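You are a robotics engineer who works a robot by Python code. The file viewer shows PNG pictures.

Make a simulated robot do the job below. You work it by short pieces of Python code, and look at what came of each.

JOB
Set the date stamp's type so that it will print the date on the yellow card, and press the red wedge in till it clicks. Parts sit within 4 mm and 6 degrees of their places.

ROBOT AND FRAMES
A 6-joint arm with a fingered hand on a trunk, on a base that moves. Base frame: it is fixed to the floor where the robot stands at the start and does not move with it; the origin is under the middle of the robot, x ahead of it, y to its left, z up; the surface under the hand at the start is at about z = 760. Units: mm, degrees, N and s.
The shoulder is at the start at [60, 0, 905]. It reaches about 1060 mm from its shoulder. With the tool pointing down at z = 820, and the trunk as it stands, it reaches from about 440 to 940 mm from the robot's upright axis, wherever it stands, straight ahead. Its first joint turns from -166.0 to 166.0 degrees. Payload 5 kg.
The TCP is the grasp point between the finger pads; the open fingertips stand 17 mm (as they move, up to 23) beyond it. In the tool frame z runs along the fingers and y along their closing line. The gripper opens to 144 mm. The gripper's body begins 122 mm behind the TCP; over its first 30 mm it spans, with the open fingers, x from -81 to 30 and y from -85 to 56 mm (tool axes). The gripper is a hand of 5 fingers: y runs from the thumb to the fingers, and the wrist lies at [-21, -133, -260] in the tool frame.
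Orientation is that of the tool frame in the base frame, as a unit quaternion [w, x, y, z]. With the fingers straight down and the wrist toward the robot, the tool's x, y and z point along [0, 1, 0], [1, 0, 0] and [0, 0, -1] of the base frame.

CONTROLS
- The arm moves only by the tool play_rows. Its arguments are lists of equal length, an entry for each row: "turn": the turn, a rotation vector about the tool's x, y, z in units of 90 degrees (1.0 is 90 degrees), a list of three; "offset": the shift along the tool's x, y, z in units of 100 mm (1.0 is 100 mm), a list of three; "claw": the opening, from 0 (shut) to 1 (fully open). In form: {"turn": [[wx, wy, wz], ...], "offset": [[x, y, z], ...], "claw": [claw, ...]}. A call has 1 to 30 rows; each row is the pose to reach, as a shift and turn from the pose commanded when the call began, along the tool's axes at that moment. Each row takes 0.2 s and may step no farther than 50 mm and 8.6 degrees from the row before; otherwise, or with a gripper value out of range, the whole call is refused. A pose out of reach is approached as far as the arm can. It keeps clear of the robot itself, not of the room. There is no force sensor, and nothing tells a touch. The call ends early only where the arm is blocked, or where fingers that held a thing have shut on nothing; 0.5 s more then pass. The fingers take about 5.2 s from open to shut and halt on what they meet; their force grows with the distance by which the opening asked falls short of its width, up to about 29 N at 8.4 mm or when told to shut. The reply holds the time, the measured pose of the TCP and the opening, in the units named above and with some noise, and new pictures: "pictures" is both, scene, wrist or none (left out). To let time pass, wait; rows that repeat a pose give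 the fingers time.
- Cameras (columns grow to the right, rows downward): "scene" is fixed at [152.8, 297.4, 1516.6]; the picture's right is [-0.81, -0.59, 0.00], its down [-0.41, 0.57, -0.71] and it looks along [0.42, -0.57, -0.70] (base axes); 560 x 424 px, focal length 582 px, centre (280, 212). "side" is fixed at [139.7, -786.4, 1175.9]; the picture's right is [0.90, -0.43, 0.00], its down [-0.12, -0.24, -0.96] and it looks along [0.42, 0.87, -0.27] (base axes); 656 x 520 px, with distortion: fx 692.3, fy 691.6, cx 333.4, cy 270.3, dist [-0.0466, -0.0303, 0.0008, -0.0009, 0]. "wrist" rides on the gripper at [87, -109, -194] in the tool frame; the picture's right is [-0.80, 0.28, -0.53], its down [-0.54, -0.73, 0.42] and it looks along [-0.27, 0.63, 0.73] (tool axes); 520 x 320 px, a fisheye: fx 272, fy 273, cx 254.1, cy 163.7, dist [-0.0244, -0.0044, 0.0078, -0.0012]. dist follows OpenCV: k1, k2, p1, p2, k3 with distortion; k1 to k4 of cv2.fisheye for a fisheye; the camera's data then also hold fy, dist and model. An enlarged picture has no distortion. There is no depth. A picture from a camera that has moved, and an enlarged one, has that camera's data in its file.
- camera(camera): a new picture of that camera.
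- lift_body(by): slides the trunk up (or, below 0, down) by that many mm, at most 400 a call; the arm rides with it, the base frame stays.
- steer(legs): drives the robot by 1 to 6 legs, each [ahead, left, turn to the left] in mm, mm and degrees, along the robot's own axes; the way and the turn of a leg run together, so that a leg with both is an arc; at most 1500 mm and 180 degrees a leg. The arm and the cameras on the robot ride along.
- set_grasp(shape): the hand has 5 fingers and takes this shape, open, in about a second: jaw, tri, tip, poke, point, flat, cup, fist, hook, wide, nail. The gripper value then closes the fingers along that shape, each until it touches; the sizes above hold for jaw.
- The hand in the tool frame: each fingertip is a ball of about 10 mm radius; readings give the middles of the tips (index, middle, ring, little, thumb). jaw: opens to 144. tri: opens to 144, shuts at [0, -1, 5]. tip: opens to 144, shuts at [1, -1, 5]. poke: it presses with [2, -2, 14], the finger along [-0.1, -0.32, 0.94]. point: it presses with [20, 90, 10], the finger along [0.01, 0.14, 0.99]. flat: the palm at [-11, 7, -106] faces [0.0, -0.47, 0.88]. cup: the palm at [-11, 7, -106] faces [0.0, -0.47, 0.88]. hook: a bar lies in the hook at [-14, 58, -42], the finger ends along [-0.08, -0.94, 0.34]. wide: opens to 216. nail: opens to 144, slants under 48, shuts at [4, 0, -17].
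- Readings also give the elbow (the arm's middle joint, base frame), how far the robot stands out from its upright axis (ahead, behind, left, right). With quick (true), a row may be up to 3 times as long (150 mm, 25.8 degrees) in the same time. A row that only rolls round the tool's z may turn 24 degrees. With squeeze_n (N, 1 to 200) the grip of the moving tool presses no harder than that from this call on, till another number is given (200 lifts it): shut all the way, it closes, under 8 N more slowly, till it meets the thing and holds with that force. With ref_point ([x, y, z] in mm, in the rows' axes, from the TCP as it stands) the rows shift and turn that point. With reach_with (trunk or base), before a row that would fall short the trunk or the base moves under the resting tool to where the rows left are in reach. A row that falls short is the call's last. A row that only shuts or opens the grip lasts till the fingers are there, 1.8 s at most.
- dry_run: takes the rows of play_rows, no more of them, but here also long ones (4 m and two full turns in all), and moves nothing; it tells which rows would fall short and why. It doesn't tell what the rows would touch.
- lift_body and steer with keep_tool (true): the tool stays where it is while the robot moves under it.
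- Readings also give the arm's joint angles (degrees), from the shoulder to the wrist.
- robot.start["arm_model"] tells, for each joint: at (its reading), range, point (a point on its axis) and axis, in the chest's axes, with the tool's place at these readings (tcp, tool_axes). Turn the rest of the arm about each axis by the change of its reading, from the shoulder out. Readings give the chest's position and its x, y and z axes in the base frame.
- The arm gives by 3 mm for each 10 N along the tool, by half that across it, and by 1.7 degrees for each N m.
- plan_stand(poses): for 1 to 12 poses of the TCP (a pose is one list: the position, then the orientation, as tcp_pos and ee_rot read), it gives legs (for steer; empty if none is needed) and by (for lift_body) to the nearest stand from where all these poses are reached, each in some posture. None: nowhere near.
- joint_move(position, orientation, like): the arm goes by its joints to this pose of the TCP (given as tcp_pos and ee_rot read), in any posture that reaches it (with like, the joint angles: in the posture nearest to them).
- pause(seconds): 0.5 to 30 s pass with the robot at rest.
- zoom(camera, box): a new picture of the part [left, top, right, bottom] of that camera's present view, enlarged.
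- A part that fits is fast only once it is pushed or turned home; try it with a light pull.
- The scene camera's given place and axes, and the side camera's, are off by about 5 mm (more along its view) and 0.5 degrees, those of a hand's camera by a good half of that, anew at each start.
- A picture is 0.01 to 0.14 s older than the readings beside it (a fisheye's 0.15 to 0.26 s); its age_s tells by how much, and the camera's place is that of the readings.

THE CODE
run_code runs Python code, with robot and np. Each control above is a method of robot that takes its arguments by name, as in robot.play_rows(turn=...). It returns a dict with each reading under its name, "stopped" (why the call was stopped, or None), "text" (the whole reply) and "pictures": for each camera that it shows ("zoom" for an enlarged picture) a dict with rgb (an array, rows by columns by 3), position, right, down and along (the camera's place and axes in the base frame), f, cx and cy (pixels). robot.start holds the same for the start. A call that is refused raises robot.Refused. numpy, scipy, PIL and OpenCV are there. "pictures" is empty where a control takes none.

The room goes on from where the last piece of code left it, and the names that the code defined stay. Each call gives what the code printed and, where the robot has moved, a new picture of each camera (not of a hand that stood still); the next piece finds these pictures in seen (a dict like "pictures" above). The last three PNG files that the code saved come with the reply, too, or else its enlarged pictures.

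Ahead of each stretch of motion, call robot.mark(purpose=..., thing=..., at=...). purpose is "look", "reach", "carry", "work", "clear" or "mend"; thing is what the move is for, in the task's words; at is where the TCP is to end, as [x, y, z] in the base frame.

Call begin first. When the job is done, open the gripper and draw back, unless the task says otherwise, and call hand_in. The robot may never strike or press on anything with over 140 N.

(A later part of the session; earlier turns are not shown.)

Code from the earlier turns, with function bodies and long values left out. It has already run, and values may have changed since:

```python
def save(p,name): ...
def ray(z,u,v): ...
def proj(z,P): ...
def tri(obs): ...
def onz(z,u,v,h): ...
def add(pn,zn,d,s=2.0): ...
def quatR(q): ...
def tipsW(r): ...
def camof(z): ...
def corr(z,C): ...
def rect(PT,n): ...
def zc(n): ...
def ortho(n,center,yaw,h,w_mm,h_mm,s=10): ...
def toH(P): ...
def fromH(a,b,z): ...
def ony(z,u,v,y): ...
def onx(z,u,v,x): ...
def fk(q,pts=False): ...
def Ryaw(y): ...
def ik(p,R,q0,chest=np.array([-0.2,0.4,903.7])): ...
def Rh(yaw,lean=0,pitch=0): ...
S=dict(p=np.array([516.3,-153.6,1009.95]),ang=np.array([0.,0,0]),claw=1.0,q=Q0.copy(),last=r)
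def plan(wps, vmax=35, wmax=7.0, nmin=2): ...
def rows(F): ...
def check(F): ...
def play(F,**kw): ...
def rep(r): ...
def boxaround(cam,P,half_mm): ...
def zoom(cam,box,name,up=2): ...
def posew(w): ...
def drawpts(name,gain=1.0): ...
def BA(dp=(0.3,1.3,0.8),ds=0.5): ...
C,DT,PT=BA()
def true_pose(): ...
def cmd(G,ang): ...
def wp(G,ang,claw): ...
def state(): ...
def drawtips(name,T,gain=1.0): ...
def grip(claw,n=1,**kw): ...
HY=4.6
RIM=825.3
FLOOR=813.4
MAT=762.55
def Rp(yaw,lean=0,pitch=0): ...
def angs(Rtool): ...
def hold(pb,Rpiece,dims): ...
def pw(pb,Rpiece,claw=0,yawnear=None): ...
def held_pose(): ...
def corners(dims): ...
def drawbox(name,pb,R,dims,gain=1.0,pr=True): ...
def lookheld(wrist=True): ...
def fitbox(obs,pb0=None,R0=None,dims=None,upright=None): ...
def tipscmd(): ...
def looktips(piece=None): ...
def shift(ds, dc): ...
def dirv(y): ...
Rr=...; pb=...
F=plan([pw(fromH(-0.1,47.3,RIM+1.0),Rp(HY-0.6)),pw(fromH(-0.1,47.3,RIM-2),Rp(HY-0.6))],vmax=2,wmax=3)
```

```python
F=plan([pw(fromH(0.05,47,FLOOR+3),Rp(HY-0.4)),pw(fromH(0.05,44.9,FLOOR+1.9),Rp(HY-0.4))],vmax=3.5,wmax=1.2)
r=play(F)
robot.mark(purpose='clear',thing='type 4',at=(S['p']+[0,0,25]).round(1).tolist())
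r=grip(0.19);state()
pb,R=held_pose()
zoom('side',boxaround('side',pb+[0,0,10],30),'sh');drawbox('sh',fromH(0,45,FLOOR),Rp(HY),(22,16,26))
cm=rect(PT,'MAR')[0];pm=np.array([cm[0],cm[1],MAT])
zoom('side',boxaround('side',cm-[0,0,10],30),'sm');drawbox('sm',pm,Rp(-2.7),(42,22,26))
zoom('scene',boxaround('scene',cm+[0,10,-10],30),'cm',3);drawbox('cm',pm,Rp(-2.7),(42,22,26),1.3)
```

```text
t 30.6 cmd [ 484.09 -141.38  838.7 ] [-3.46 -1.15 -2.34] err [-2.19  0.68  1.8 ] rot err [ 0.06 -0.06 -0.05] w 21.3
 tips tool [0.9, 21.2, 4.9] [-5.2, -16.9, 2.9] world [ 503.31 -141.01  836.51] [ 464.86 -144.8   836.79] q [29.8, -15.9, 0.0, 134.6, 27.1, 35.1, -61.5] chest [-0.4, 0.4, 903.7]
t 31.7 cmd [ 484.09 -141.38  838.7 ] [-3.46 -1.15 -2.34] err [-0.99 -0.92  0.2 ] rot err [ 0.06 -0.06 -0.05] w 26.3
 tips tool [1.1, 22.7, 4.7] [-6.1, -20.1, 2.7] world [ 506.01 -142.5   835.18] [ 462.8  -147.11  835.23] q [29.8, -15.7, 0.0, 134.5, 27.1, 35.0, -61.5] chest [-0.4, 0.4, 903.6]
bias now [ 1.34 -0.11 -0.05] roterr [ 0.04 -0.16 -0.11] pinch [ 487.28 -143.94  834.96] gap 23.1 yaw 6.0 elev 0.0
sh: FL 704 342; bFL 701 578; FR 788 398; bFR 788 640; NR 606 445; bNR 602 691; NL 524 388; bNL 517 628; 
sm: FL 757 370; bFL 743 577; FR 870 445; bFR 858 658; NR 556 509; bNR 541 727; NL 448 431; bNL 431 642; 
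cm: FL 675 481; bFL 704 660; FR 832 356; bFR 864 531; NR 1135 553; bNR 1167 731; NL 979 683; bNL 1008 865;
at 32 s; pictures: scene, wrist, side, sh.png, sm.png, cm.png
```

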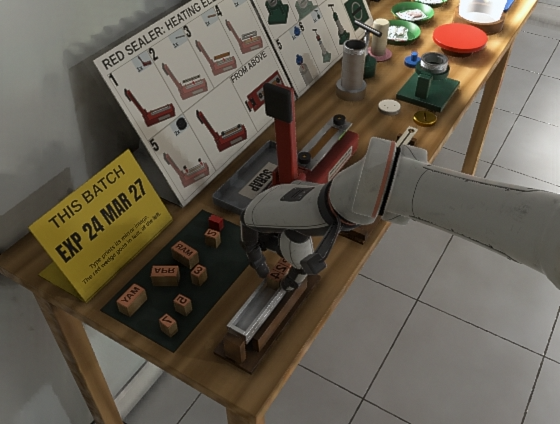

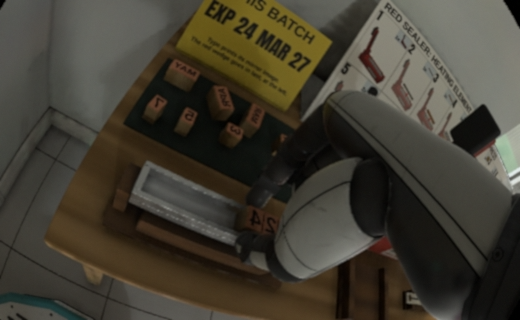

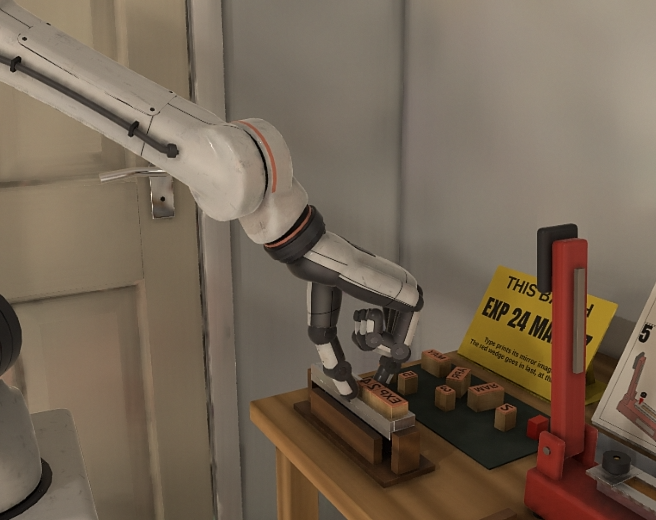

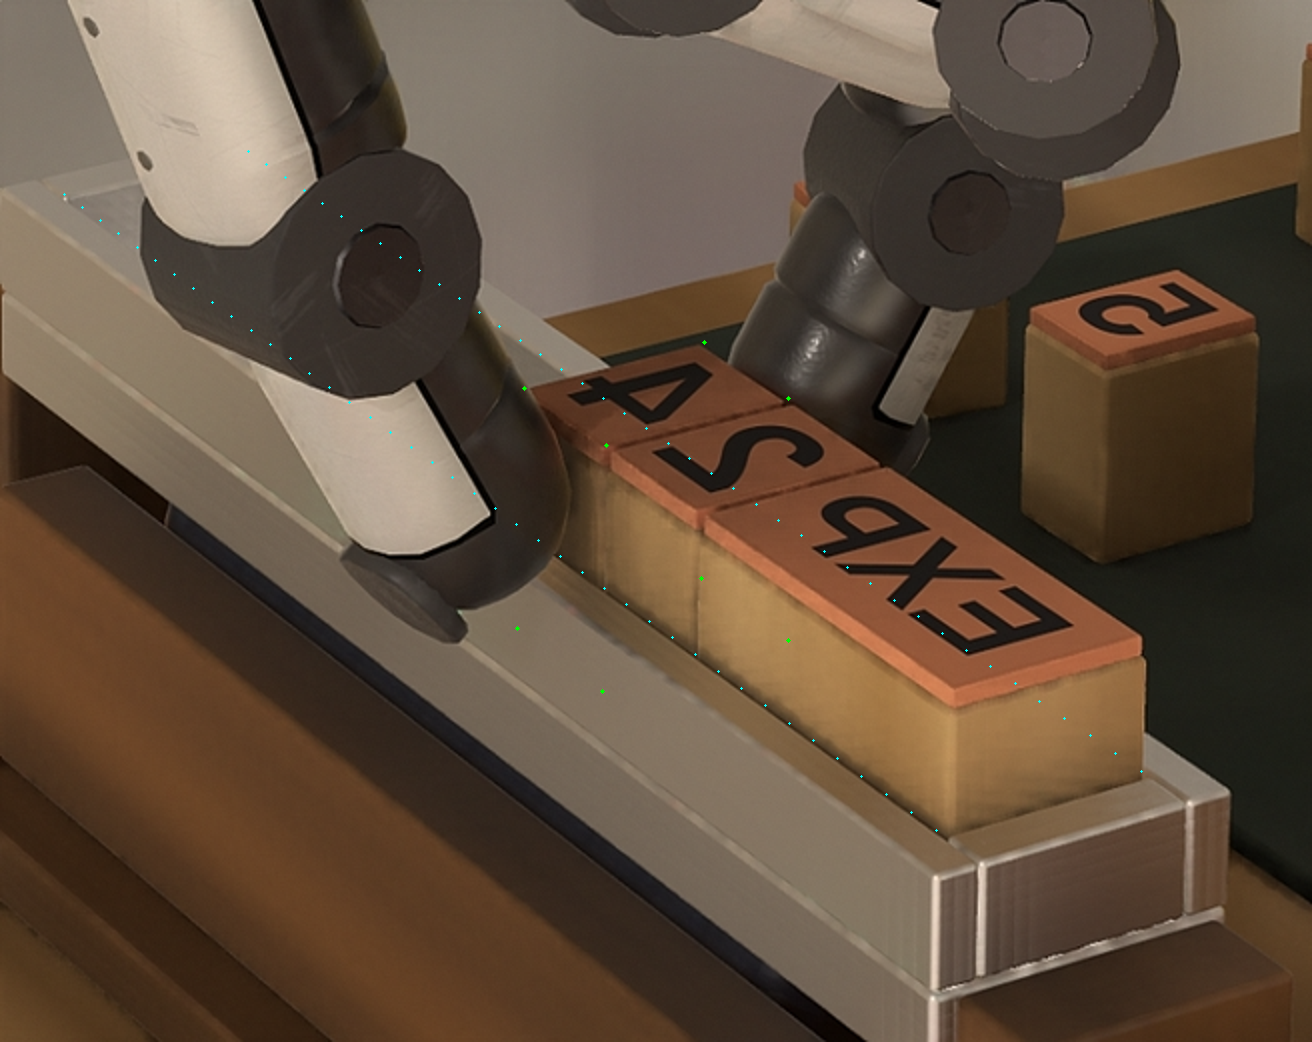

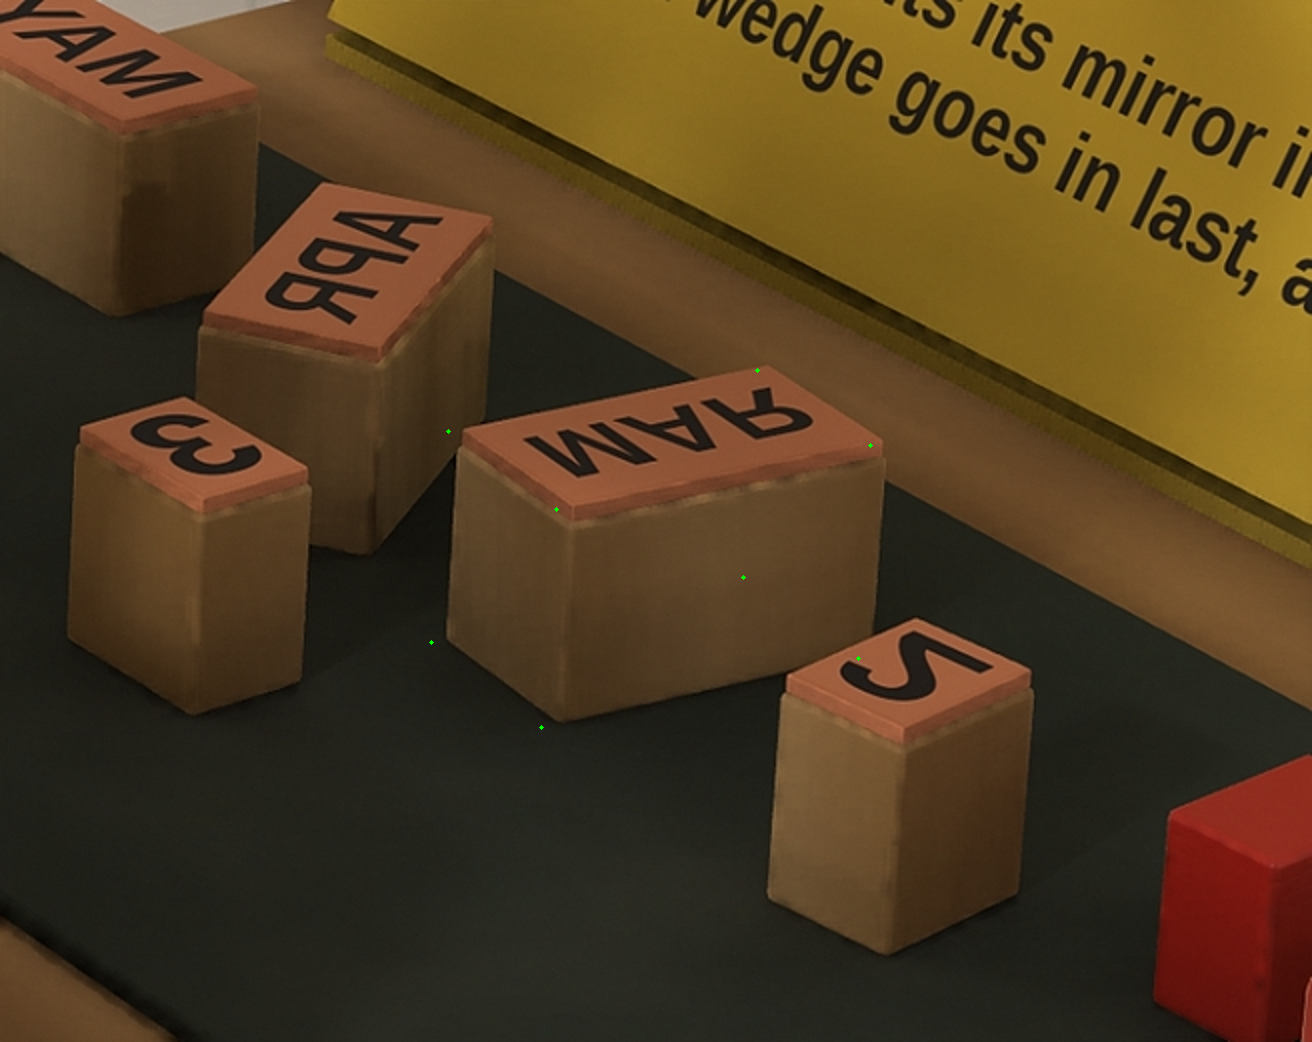

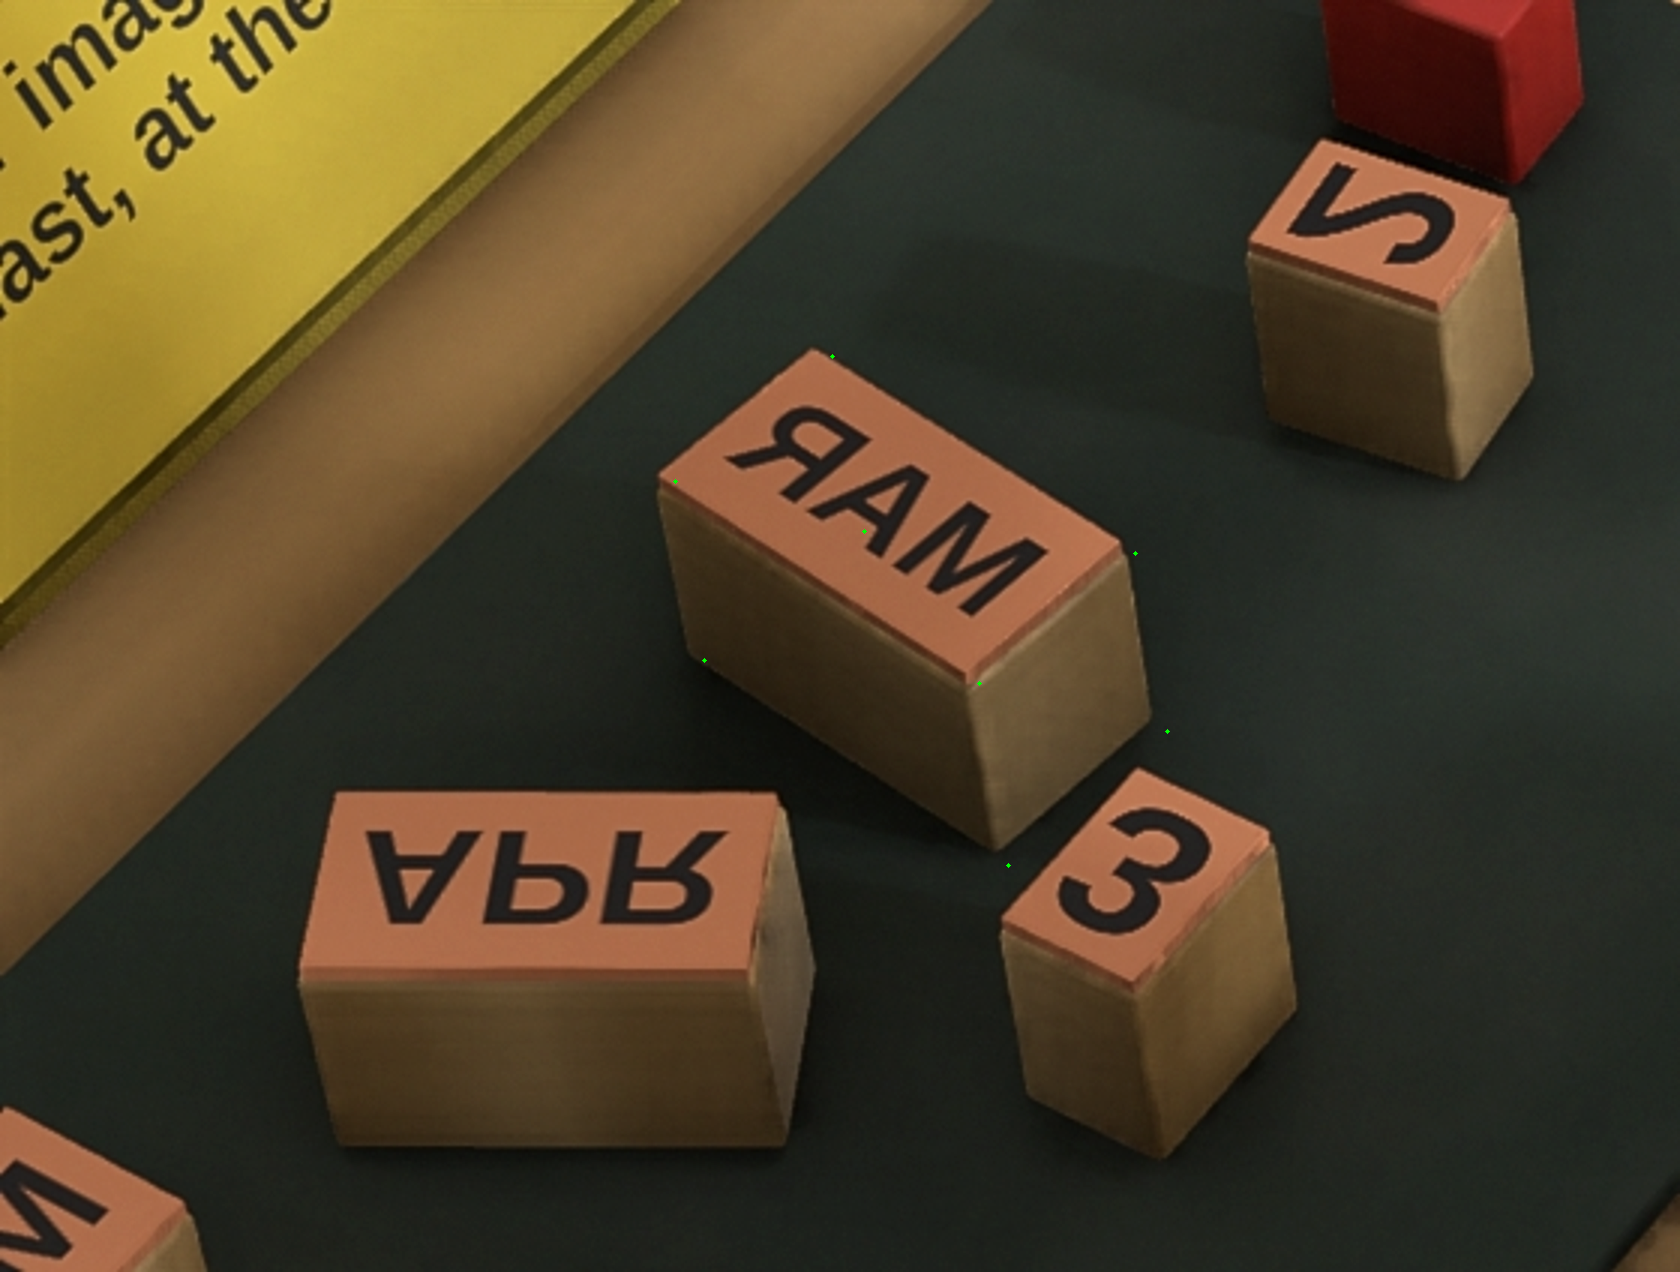

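```python
pm,Rm=fitbox(dict(sm=dict(FL=(769,365),FR=(883,442),NR=(573,507),NL=(463,431),bNL=(447,637),bNR=(562,722)),cm=dict(FL=(659,474),FR=(813,348),NR=(1121,543),NL=(968,672),bFL=(688,652),bNL=(996,852),bNR=(1151,716))),pm,Rp(-2.7),(42,22,26),upright=MAT)
ym=np.degrees(np.arctan2(Rm[1,0],Rm[0,0]));print(ym)
for k,c in corners((42,22,26)).items(): PT['MAR_'+k]=pm+Rm@c
r=grip(0.22)
GP=np.array([0,0,4.65])
A=[ym-90-4,0,-2.2];CL=0.22
robot.mark(purpose='reach',thing='type MAR',at=cmd([pm[0],pm[1],783],A).round(1).tolist())
F=plan([(S['p']+[0,0,24],S['ang'],CL),wp([560,-138,865],[-45,0,-2],CL),wp([pm[0]-4,pm[1],820],[A[0]+2,0,-2.2],CL),wp([pm[0],pm[1]-1,802],A,CL)],vmax=25,wmax=8);F[:,6]=CL
print(robot.dry_run(**rows(F))['text'].split('\n')[0]);print(F[:,:4].round(0).tolist())
d=np.array(r['fingertips'][0])-r['fingertips'][4]
if np.linalg.norm(d)-20.3>24.5:
    r=play(F);state();looktips('MAR')
```

```text
rms 0.66 max 1.9 pb [ 670.06 -133.26  762.62] slot [182.22  41.68 762.62] rot about a,b,z [ 0.   -0.01 -6.41] wrist off [0. 0. 0.]
 bottom corners [array([204.3,  50.3, 762.6]), array([201.9,  28.4, 762.6]), array([160.1,  33.1, 762.6]), array([162.6,  55. , 762.6])]
-1.807072492451416
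t 32.5 cmd [ 484.09 -141.38  838.7 ] [-3.46 -1.15 -2.34] err [-0.89 -0.92  0.1 ] rot err [ 0.06 -0.06 -0.05] w 28.5
 tips tool [1.1, 22.7, 4.7] [-5.8, -22.9, 2.8] world [ 506.11 -142.5   835.08] [ 460.13 -146.64  834.92] q [29.8, -15.8, 0.0, 134.5, 27.1, 35.0, -61.5] chest [-0.4, 0.4, 903.6]
every row is in reach
[[484.0, -141.0, 845.0, -3.0], [484.0, -141.0, 862.0, -3.0], [497.0, -141.0, 866.0, -11.0], [510.0, -140.0, 868.0, -18.0], [523.0, -139.0, 868.0, -26.0], [536.0, -139.0, 869.0, -33.0], [550.0, -138.0, 869.0, -40.0], [565.0, -137.0, 869.0, -48.0], [581.0, -137.0, 867.0, -55.0], [597.0, -136.0, 863.0, -63.0], [613.0, -135.0, 857.0, -70.0], [630.0, -134.0, 850.0, -78.0], [646.0, -134.0, 842.0, -85.0], [663.0, -133.0, 828.0, -93.0], [669.0, -133.0, 812.0, -96.0], [669.0, -134.0, 806.0, -96.0]]
t 36.1 cmd [ 669.28 -133.88  806.15] [-95.81   0.    -2.2 ] err [-2.88 -0.02  0.15] rot err [-0.09  0.13  0.3 ] w 34.4
 tips tool [1.2, 25.9, 4.9] [0.7, -26.8, 3.4] world [ 665.09 -159.97  802.44] [ 669.64 -107.45  801.83] q [-1.0, 29.6, 0.0, 84.4, -67.1, 90.2, 83.8] chest [2.0, 1.2, 904.5]
bias now [-0.24 -0.07 -0.67] roterr [-0.07  0.13  0.27] pinch [ 669.95 -134.31  801.32] gap 32.4 yaw -95.0 elev 0.6
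cmd tips [[ 668.63 -160.14  802.74]
 [ 673.47 -107.64  802.22]]
at 36 s; pictures: scene, wrist, side, st.png, ct.png
```

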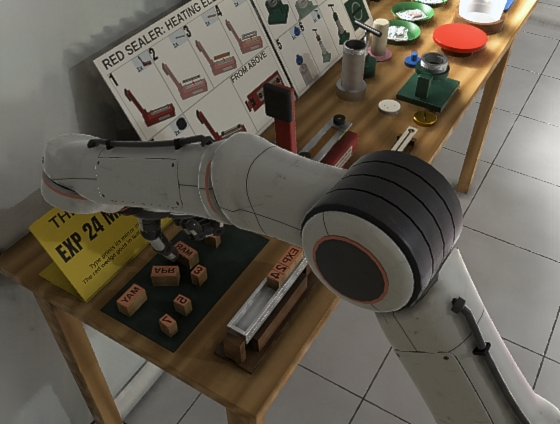

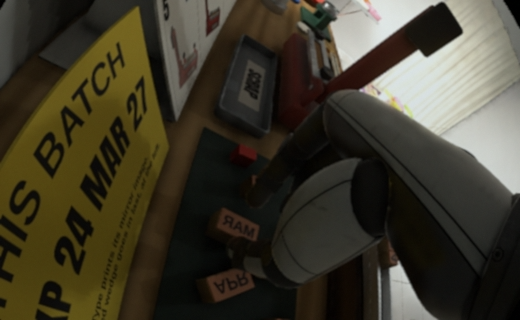

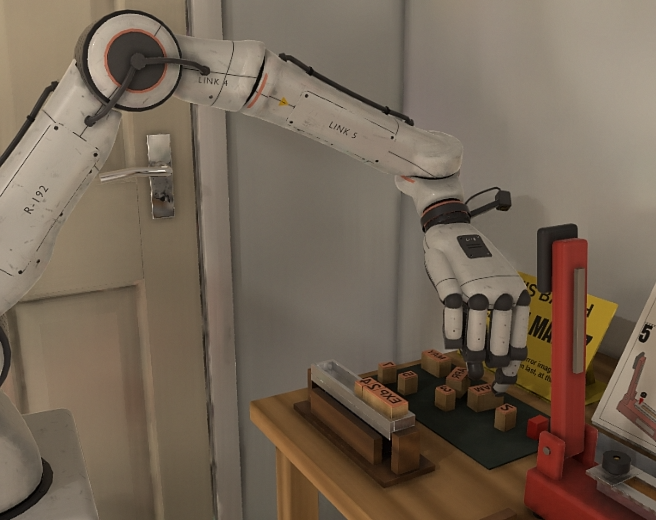

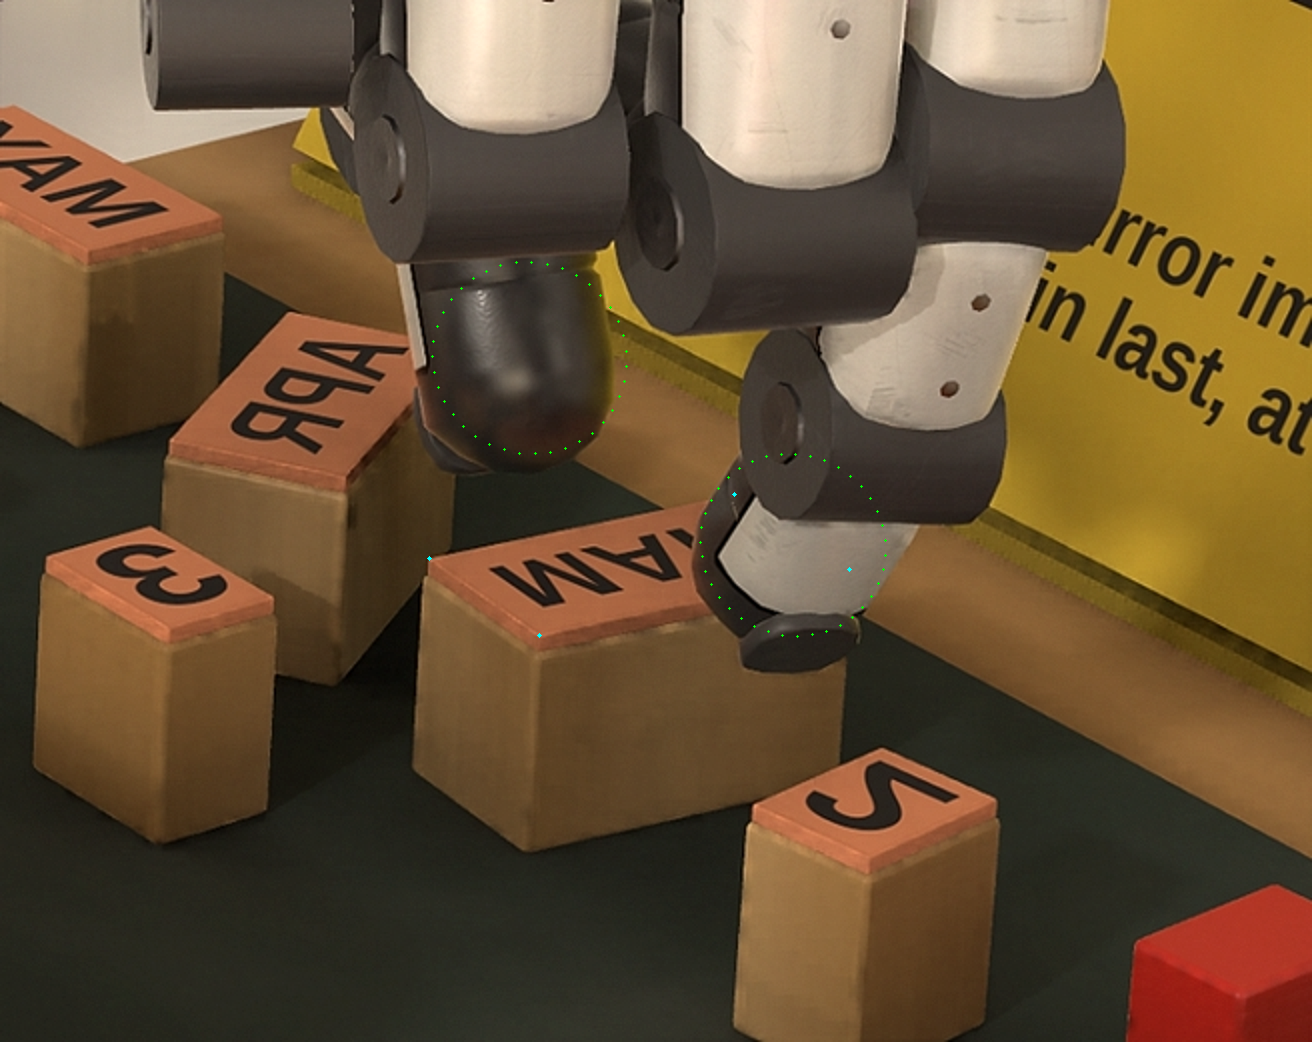

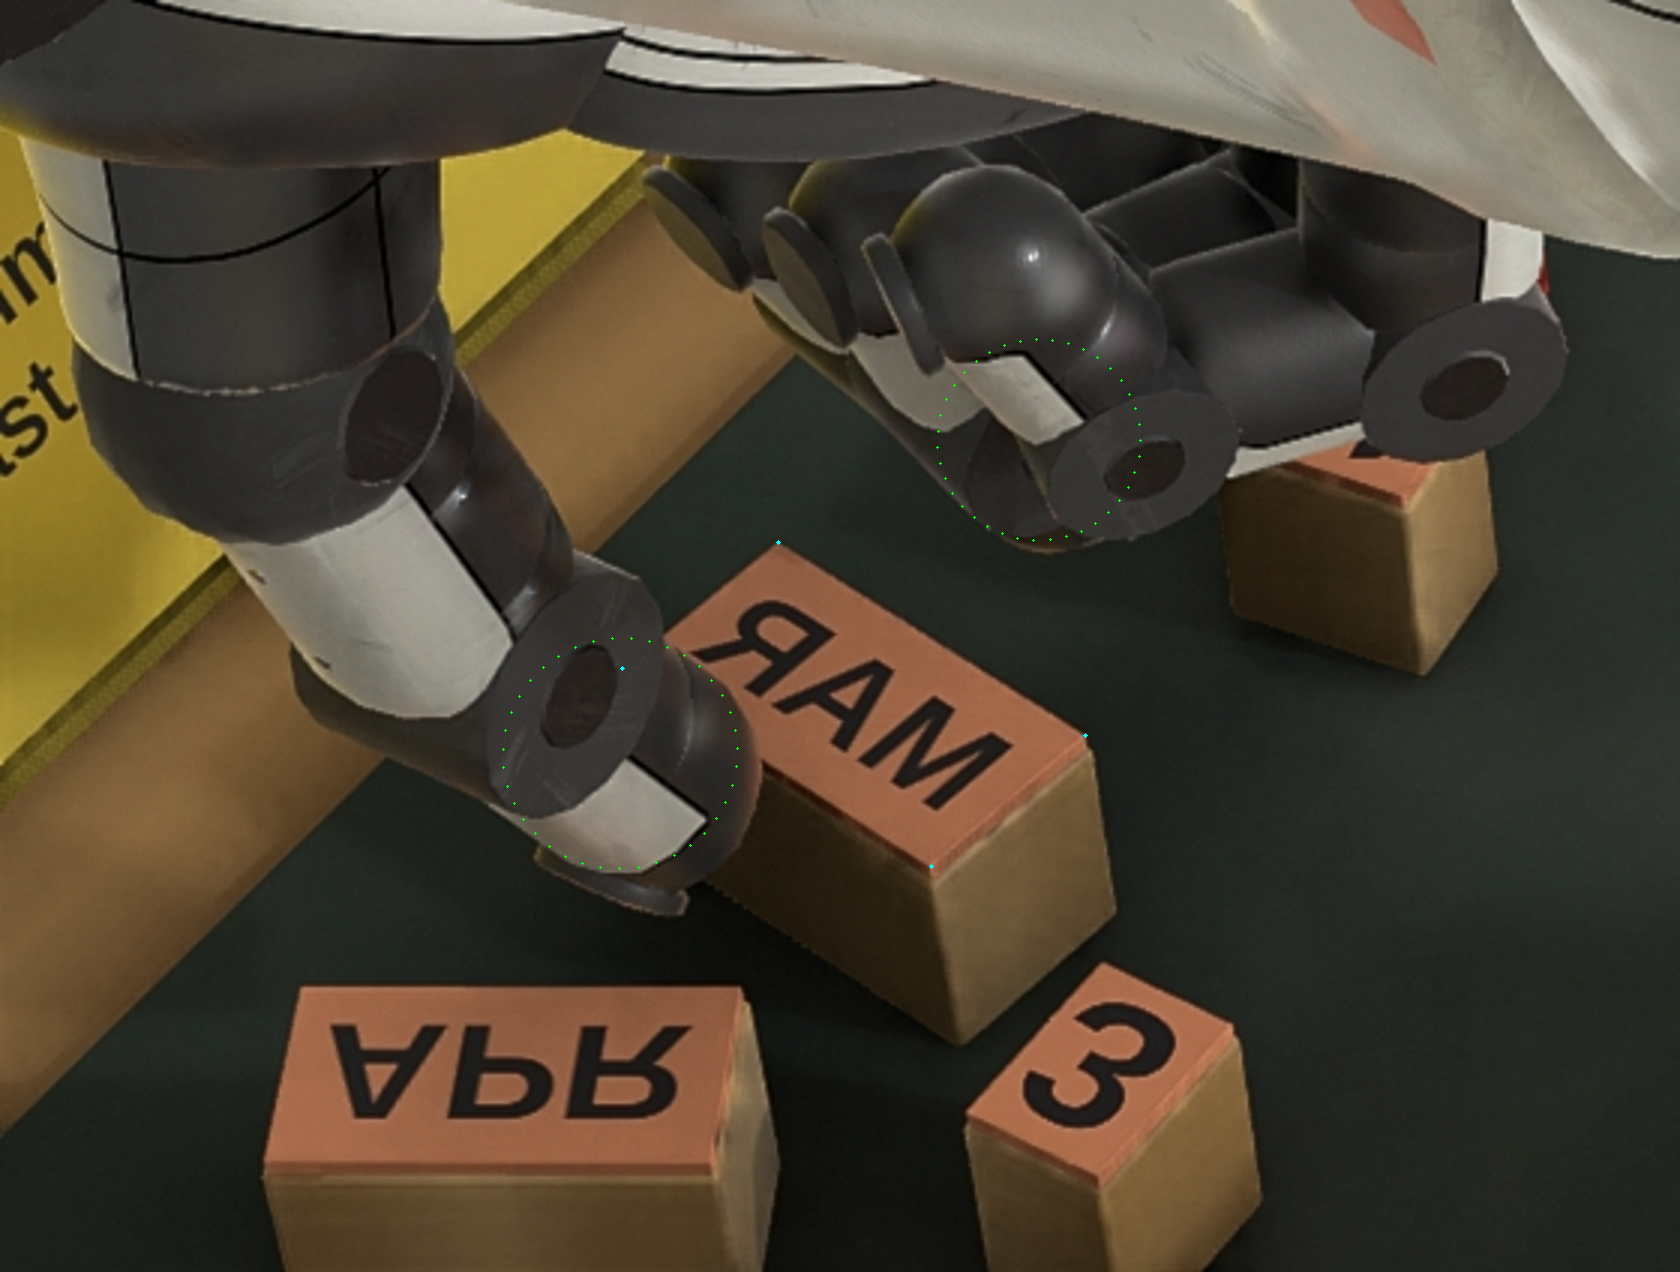

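```python
shift((-14,16),(21,20));shift((-8,10),(8,10))
BIAS=np.array([-0.9,-0.3,-0.5])
F=plan([(S['p']+[1.8,-0.4,-5],S['ang']+[1.2,0,0.6],CL),(S['p']+[1.8,-0.4,-18.3],S['ang']+[1.2,0,0.6],CL)],vmax=6);F[:,6]=CL
r=play(F);state();looktips('MAR')
```

```text
shift [-2.08 -0.28 -1.57] [0.1, 0.1]
shift [-0.89 -0.03 -1.02] [0.1, 0.1]
t 37.6 cmd [ 671.08 -134.28  787.85] [-94.61   0.    -1.6 ] err [-0.98  0.08  0.35] rot err [ 0.    0.16 -0.1 ] w 34.4
 tips tool [1.2, 25.9, 4.9] [0.7, -26.8, 3.4] world [ 669.15 -160.24  784.03] [ 672.97 -107.65  784.05] q [-0.7, 30.6, 0.0, 85.3, -65.8, 87.0, 85.2] chest [2.1, 1.2, 904.4]
bias now [ 0.96 -0.07  1.52] roterr [-0.07  0.13 -0.07] pinch [ 672.97 -134.65  785.2 ] gap 32.4 yaw -94.1 elev 0.0
cmd tips [[ 669.28 -160.62  783.17]
 [ 673.02 -108.03  783.2 ]]
at 38 s; pictures: scene, wrist, side, st.png, ct.png
```

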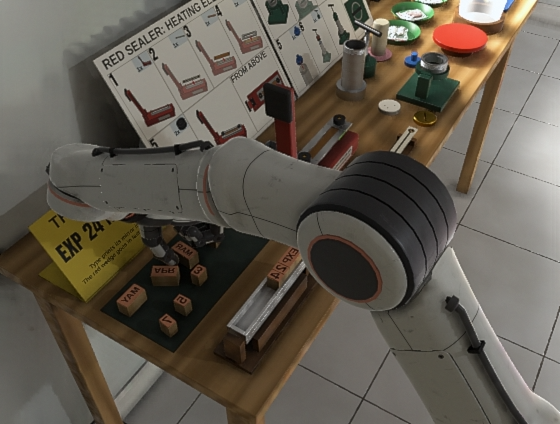

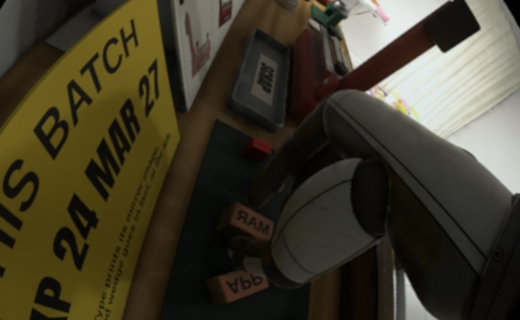

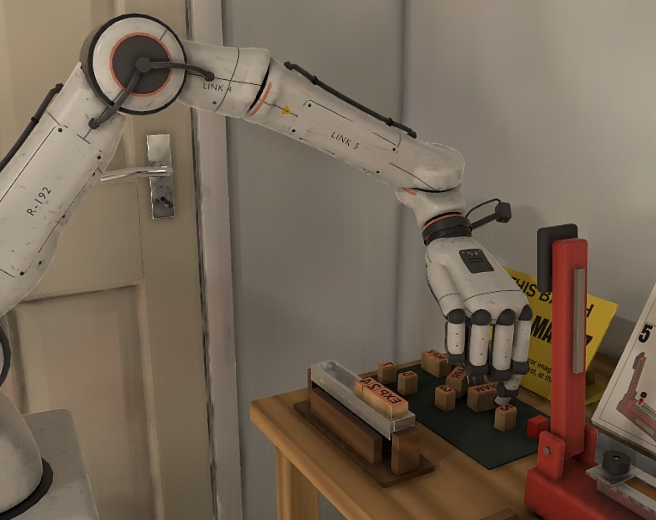

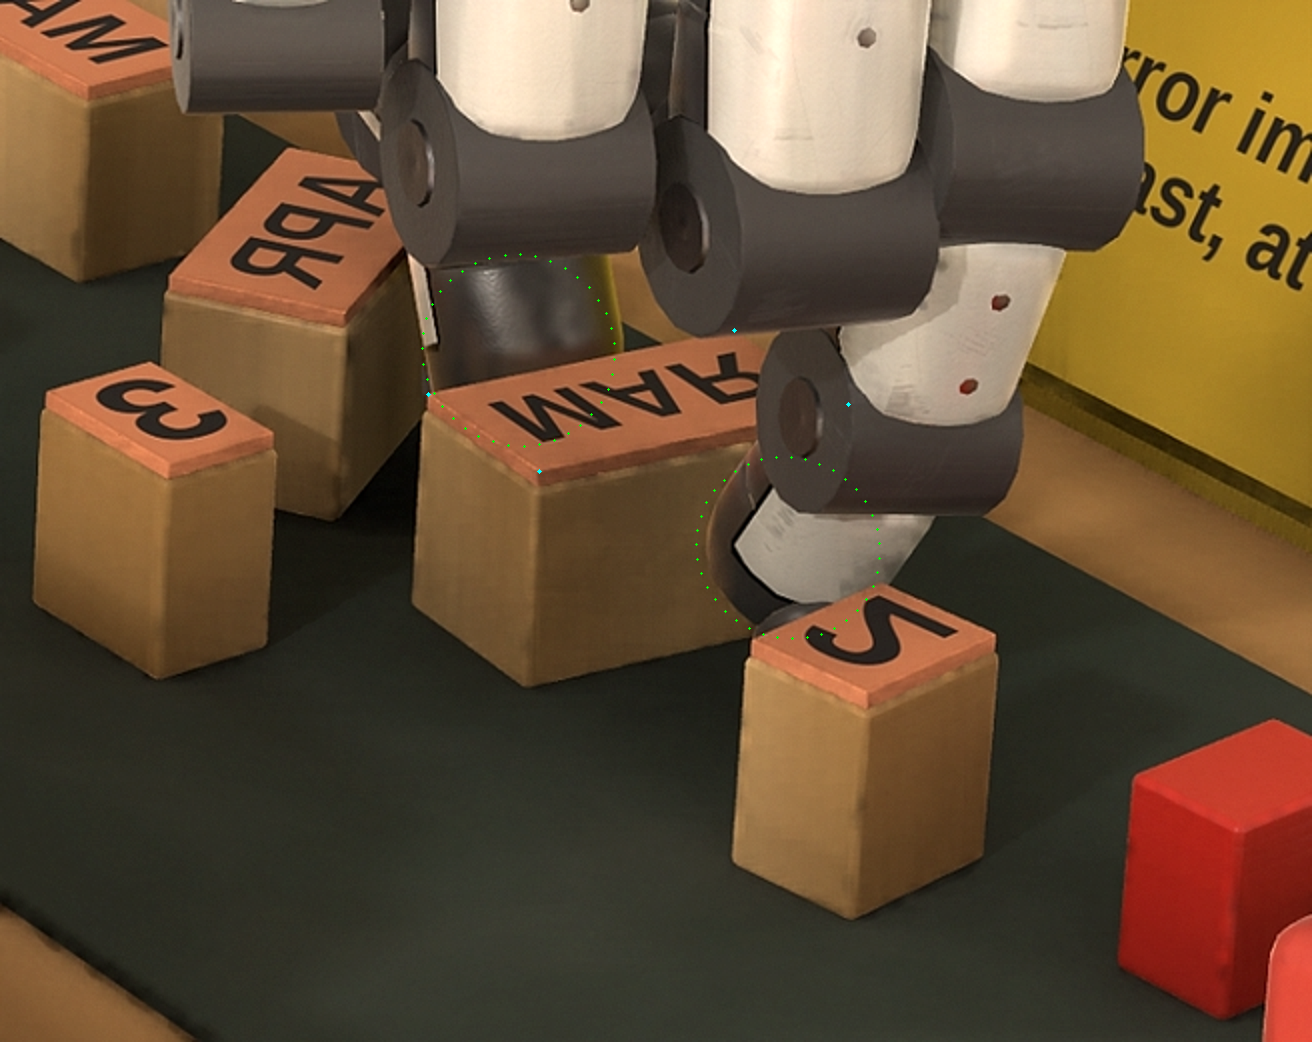

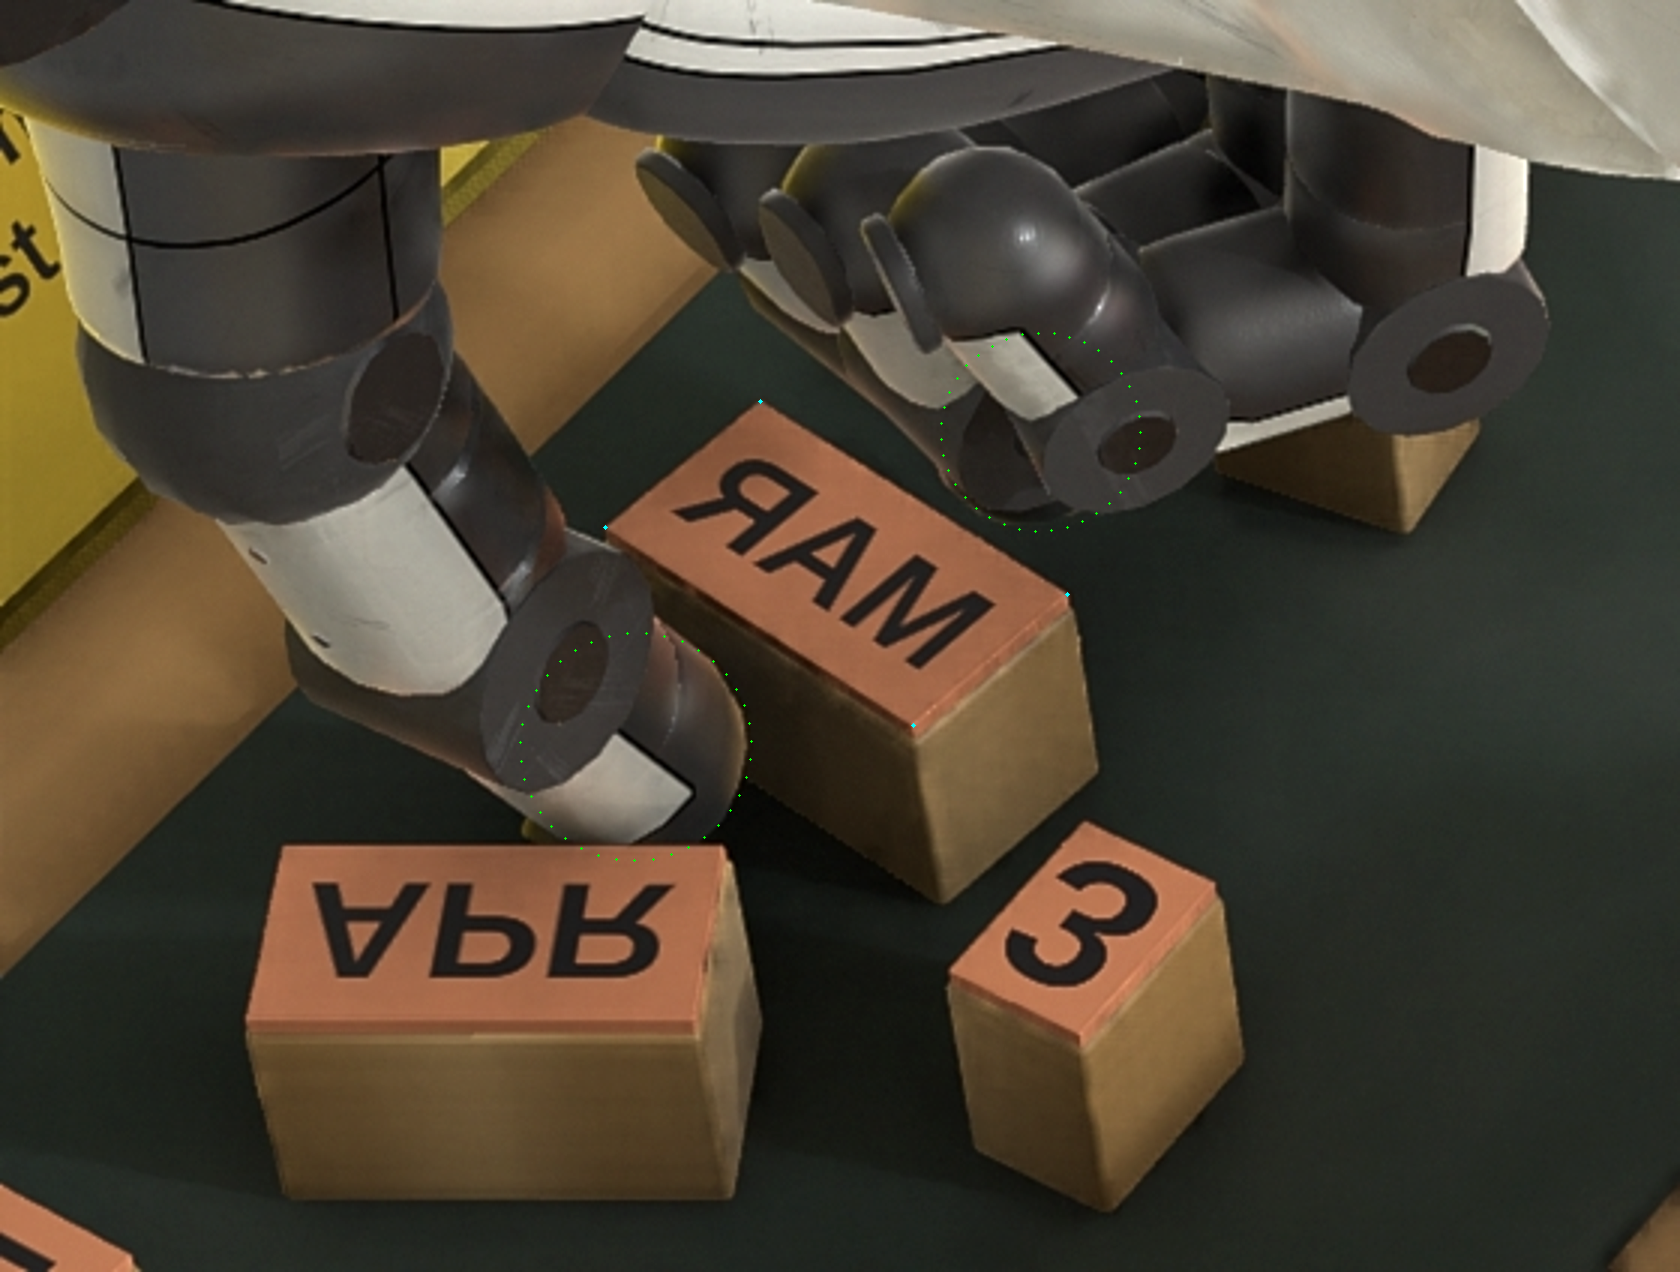

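```python
f=np.r_[S['p']+[-1.0,1.2,-0.5],S['ang'],0]
r=play(np.array([f,f]),squeeze_n=9);state()
hold(pm,Rp(ym-90),(22,42,26));lookheld(False)
```

```text
t 38.4 cmd [ 670.08 -133.08  787.35] [-94.61   0.    -1.6 ] err [-0.38  0.48  0.65] rot err [0.   0.17 0.02] w 22.4
 tips tool [0.3, 22.1, 5.8] [-0.3, -20.0, 4.1] world [ 668.2  -154.81  782.82] [ 670.98 -112.76  783.34] q [-0.8, 30.5, 0.0, 85.7, -65.8, 86.8, 85.5] chest [2.0, 1.2, 904.4]
bias now [ 1.89  0.22 -1.18] roterr [-0.04  0.04  0.06] pinch [ 671.83 -134.6   781.24] gap 21.8 yaw -93.7 elev -0.7
sh: FL 872 392; bFL 860 605; FR 562 459; bFR 548 676; NR 452 381; bNR 435 592; NL 757 318; bNL 743 525; 
ch: FL 760 365; bFL 792 541; FR 1067 558; bFR 1099 736; NR 913 689; bNR 943 871; NL 605 492; bNL 635 671;
at 38 s; pictures: scene, wrist, side, sh.png, ch.png
```

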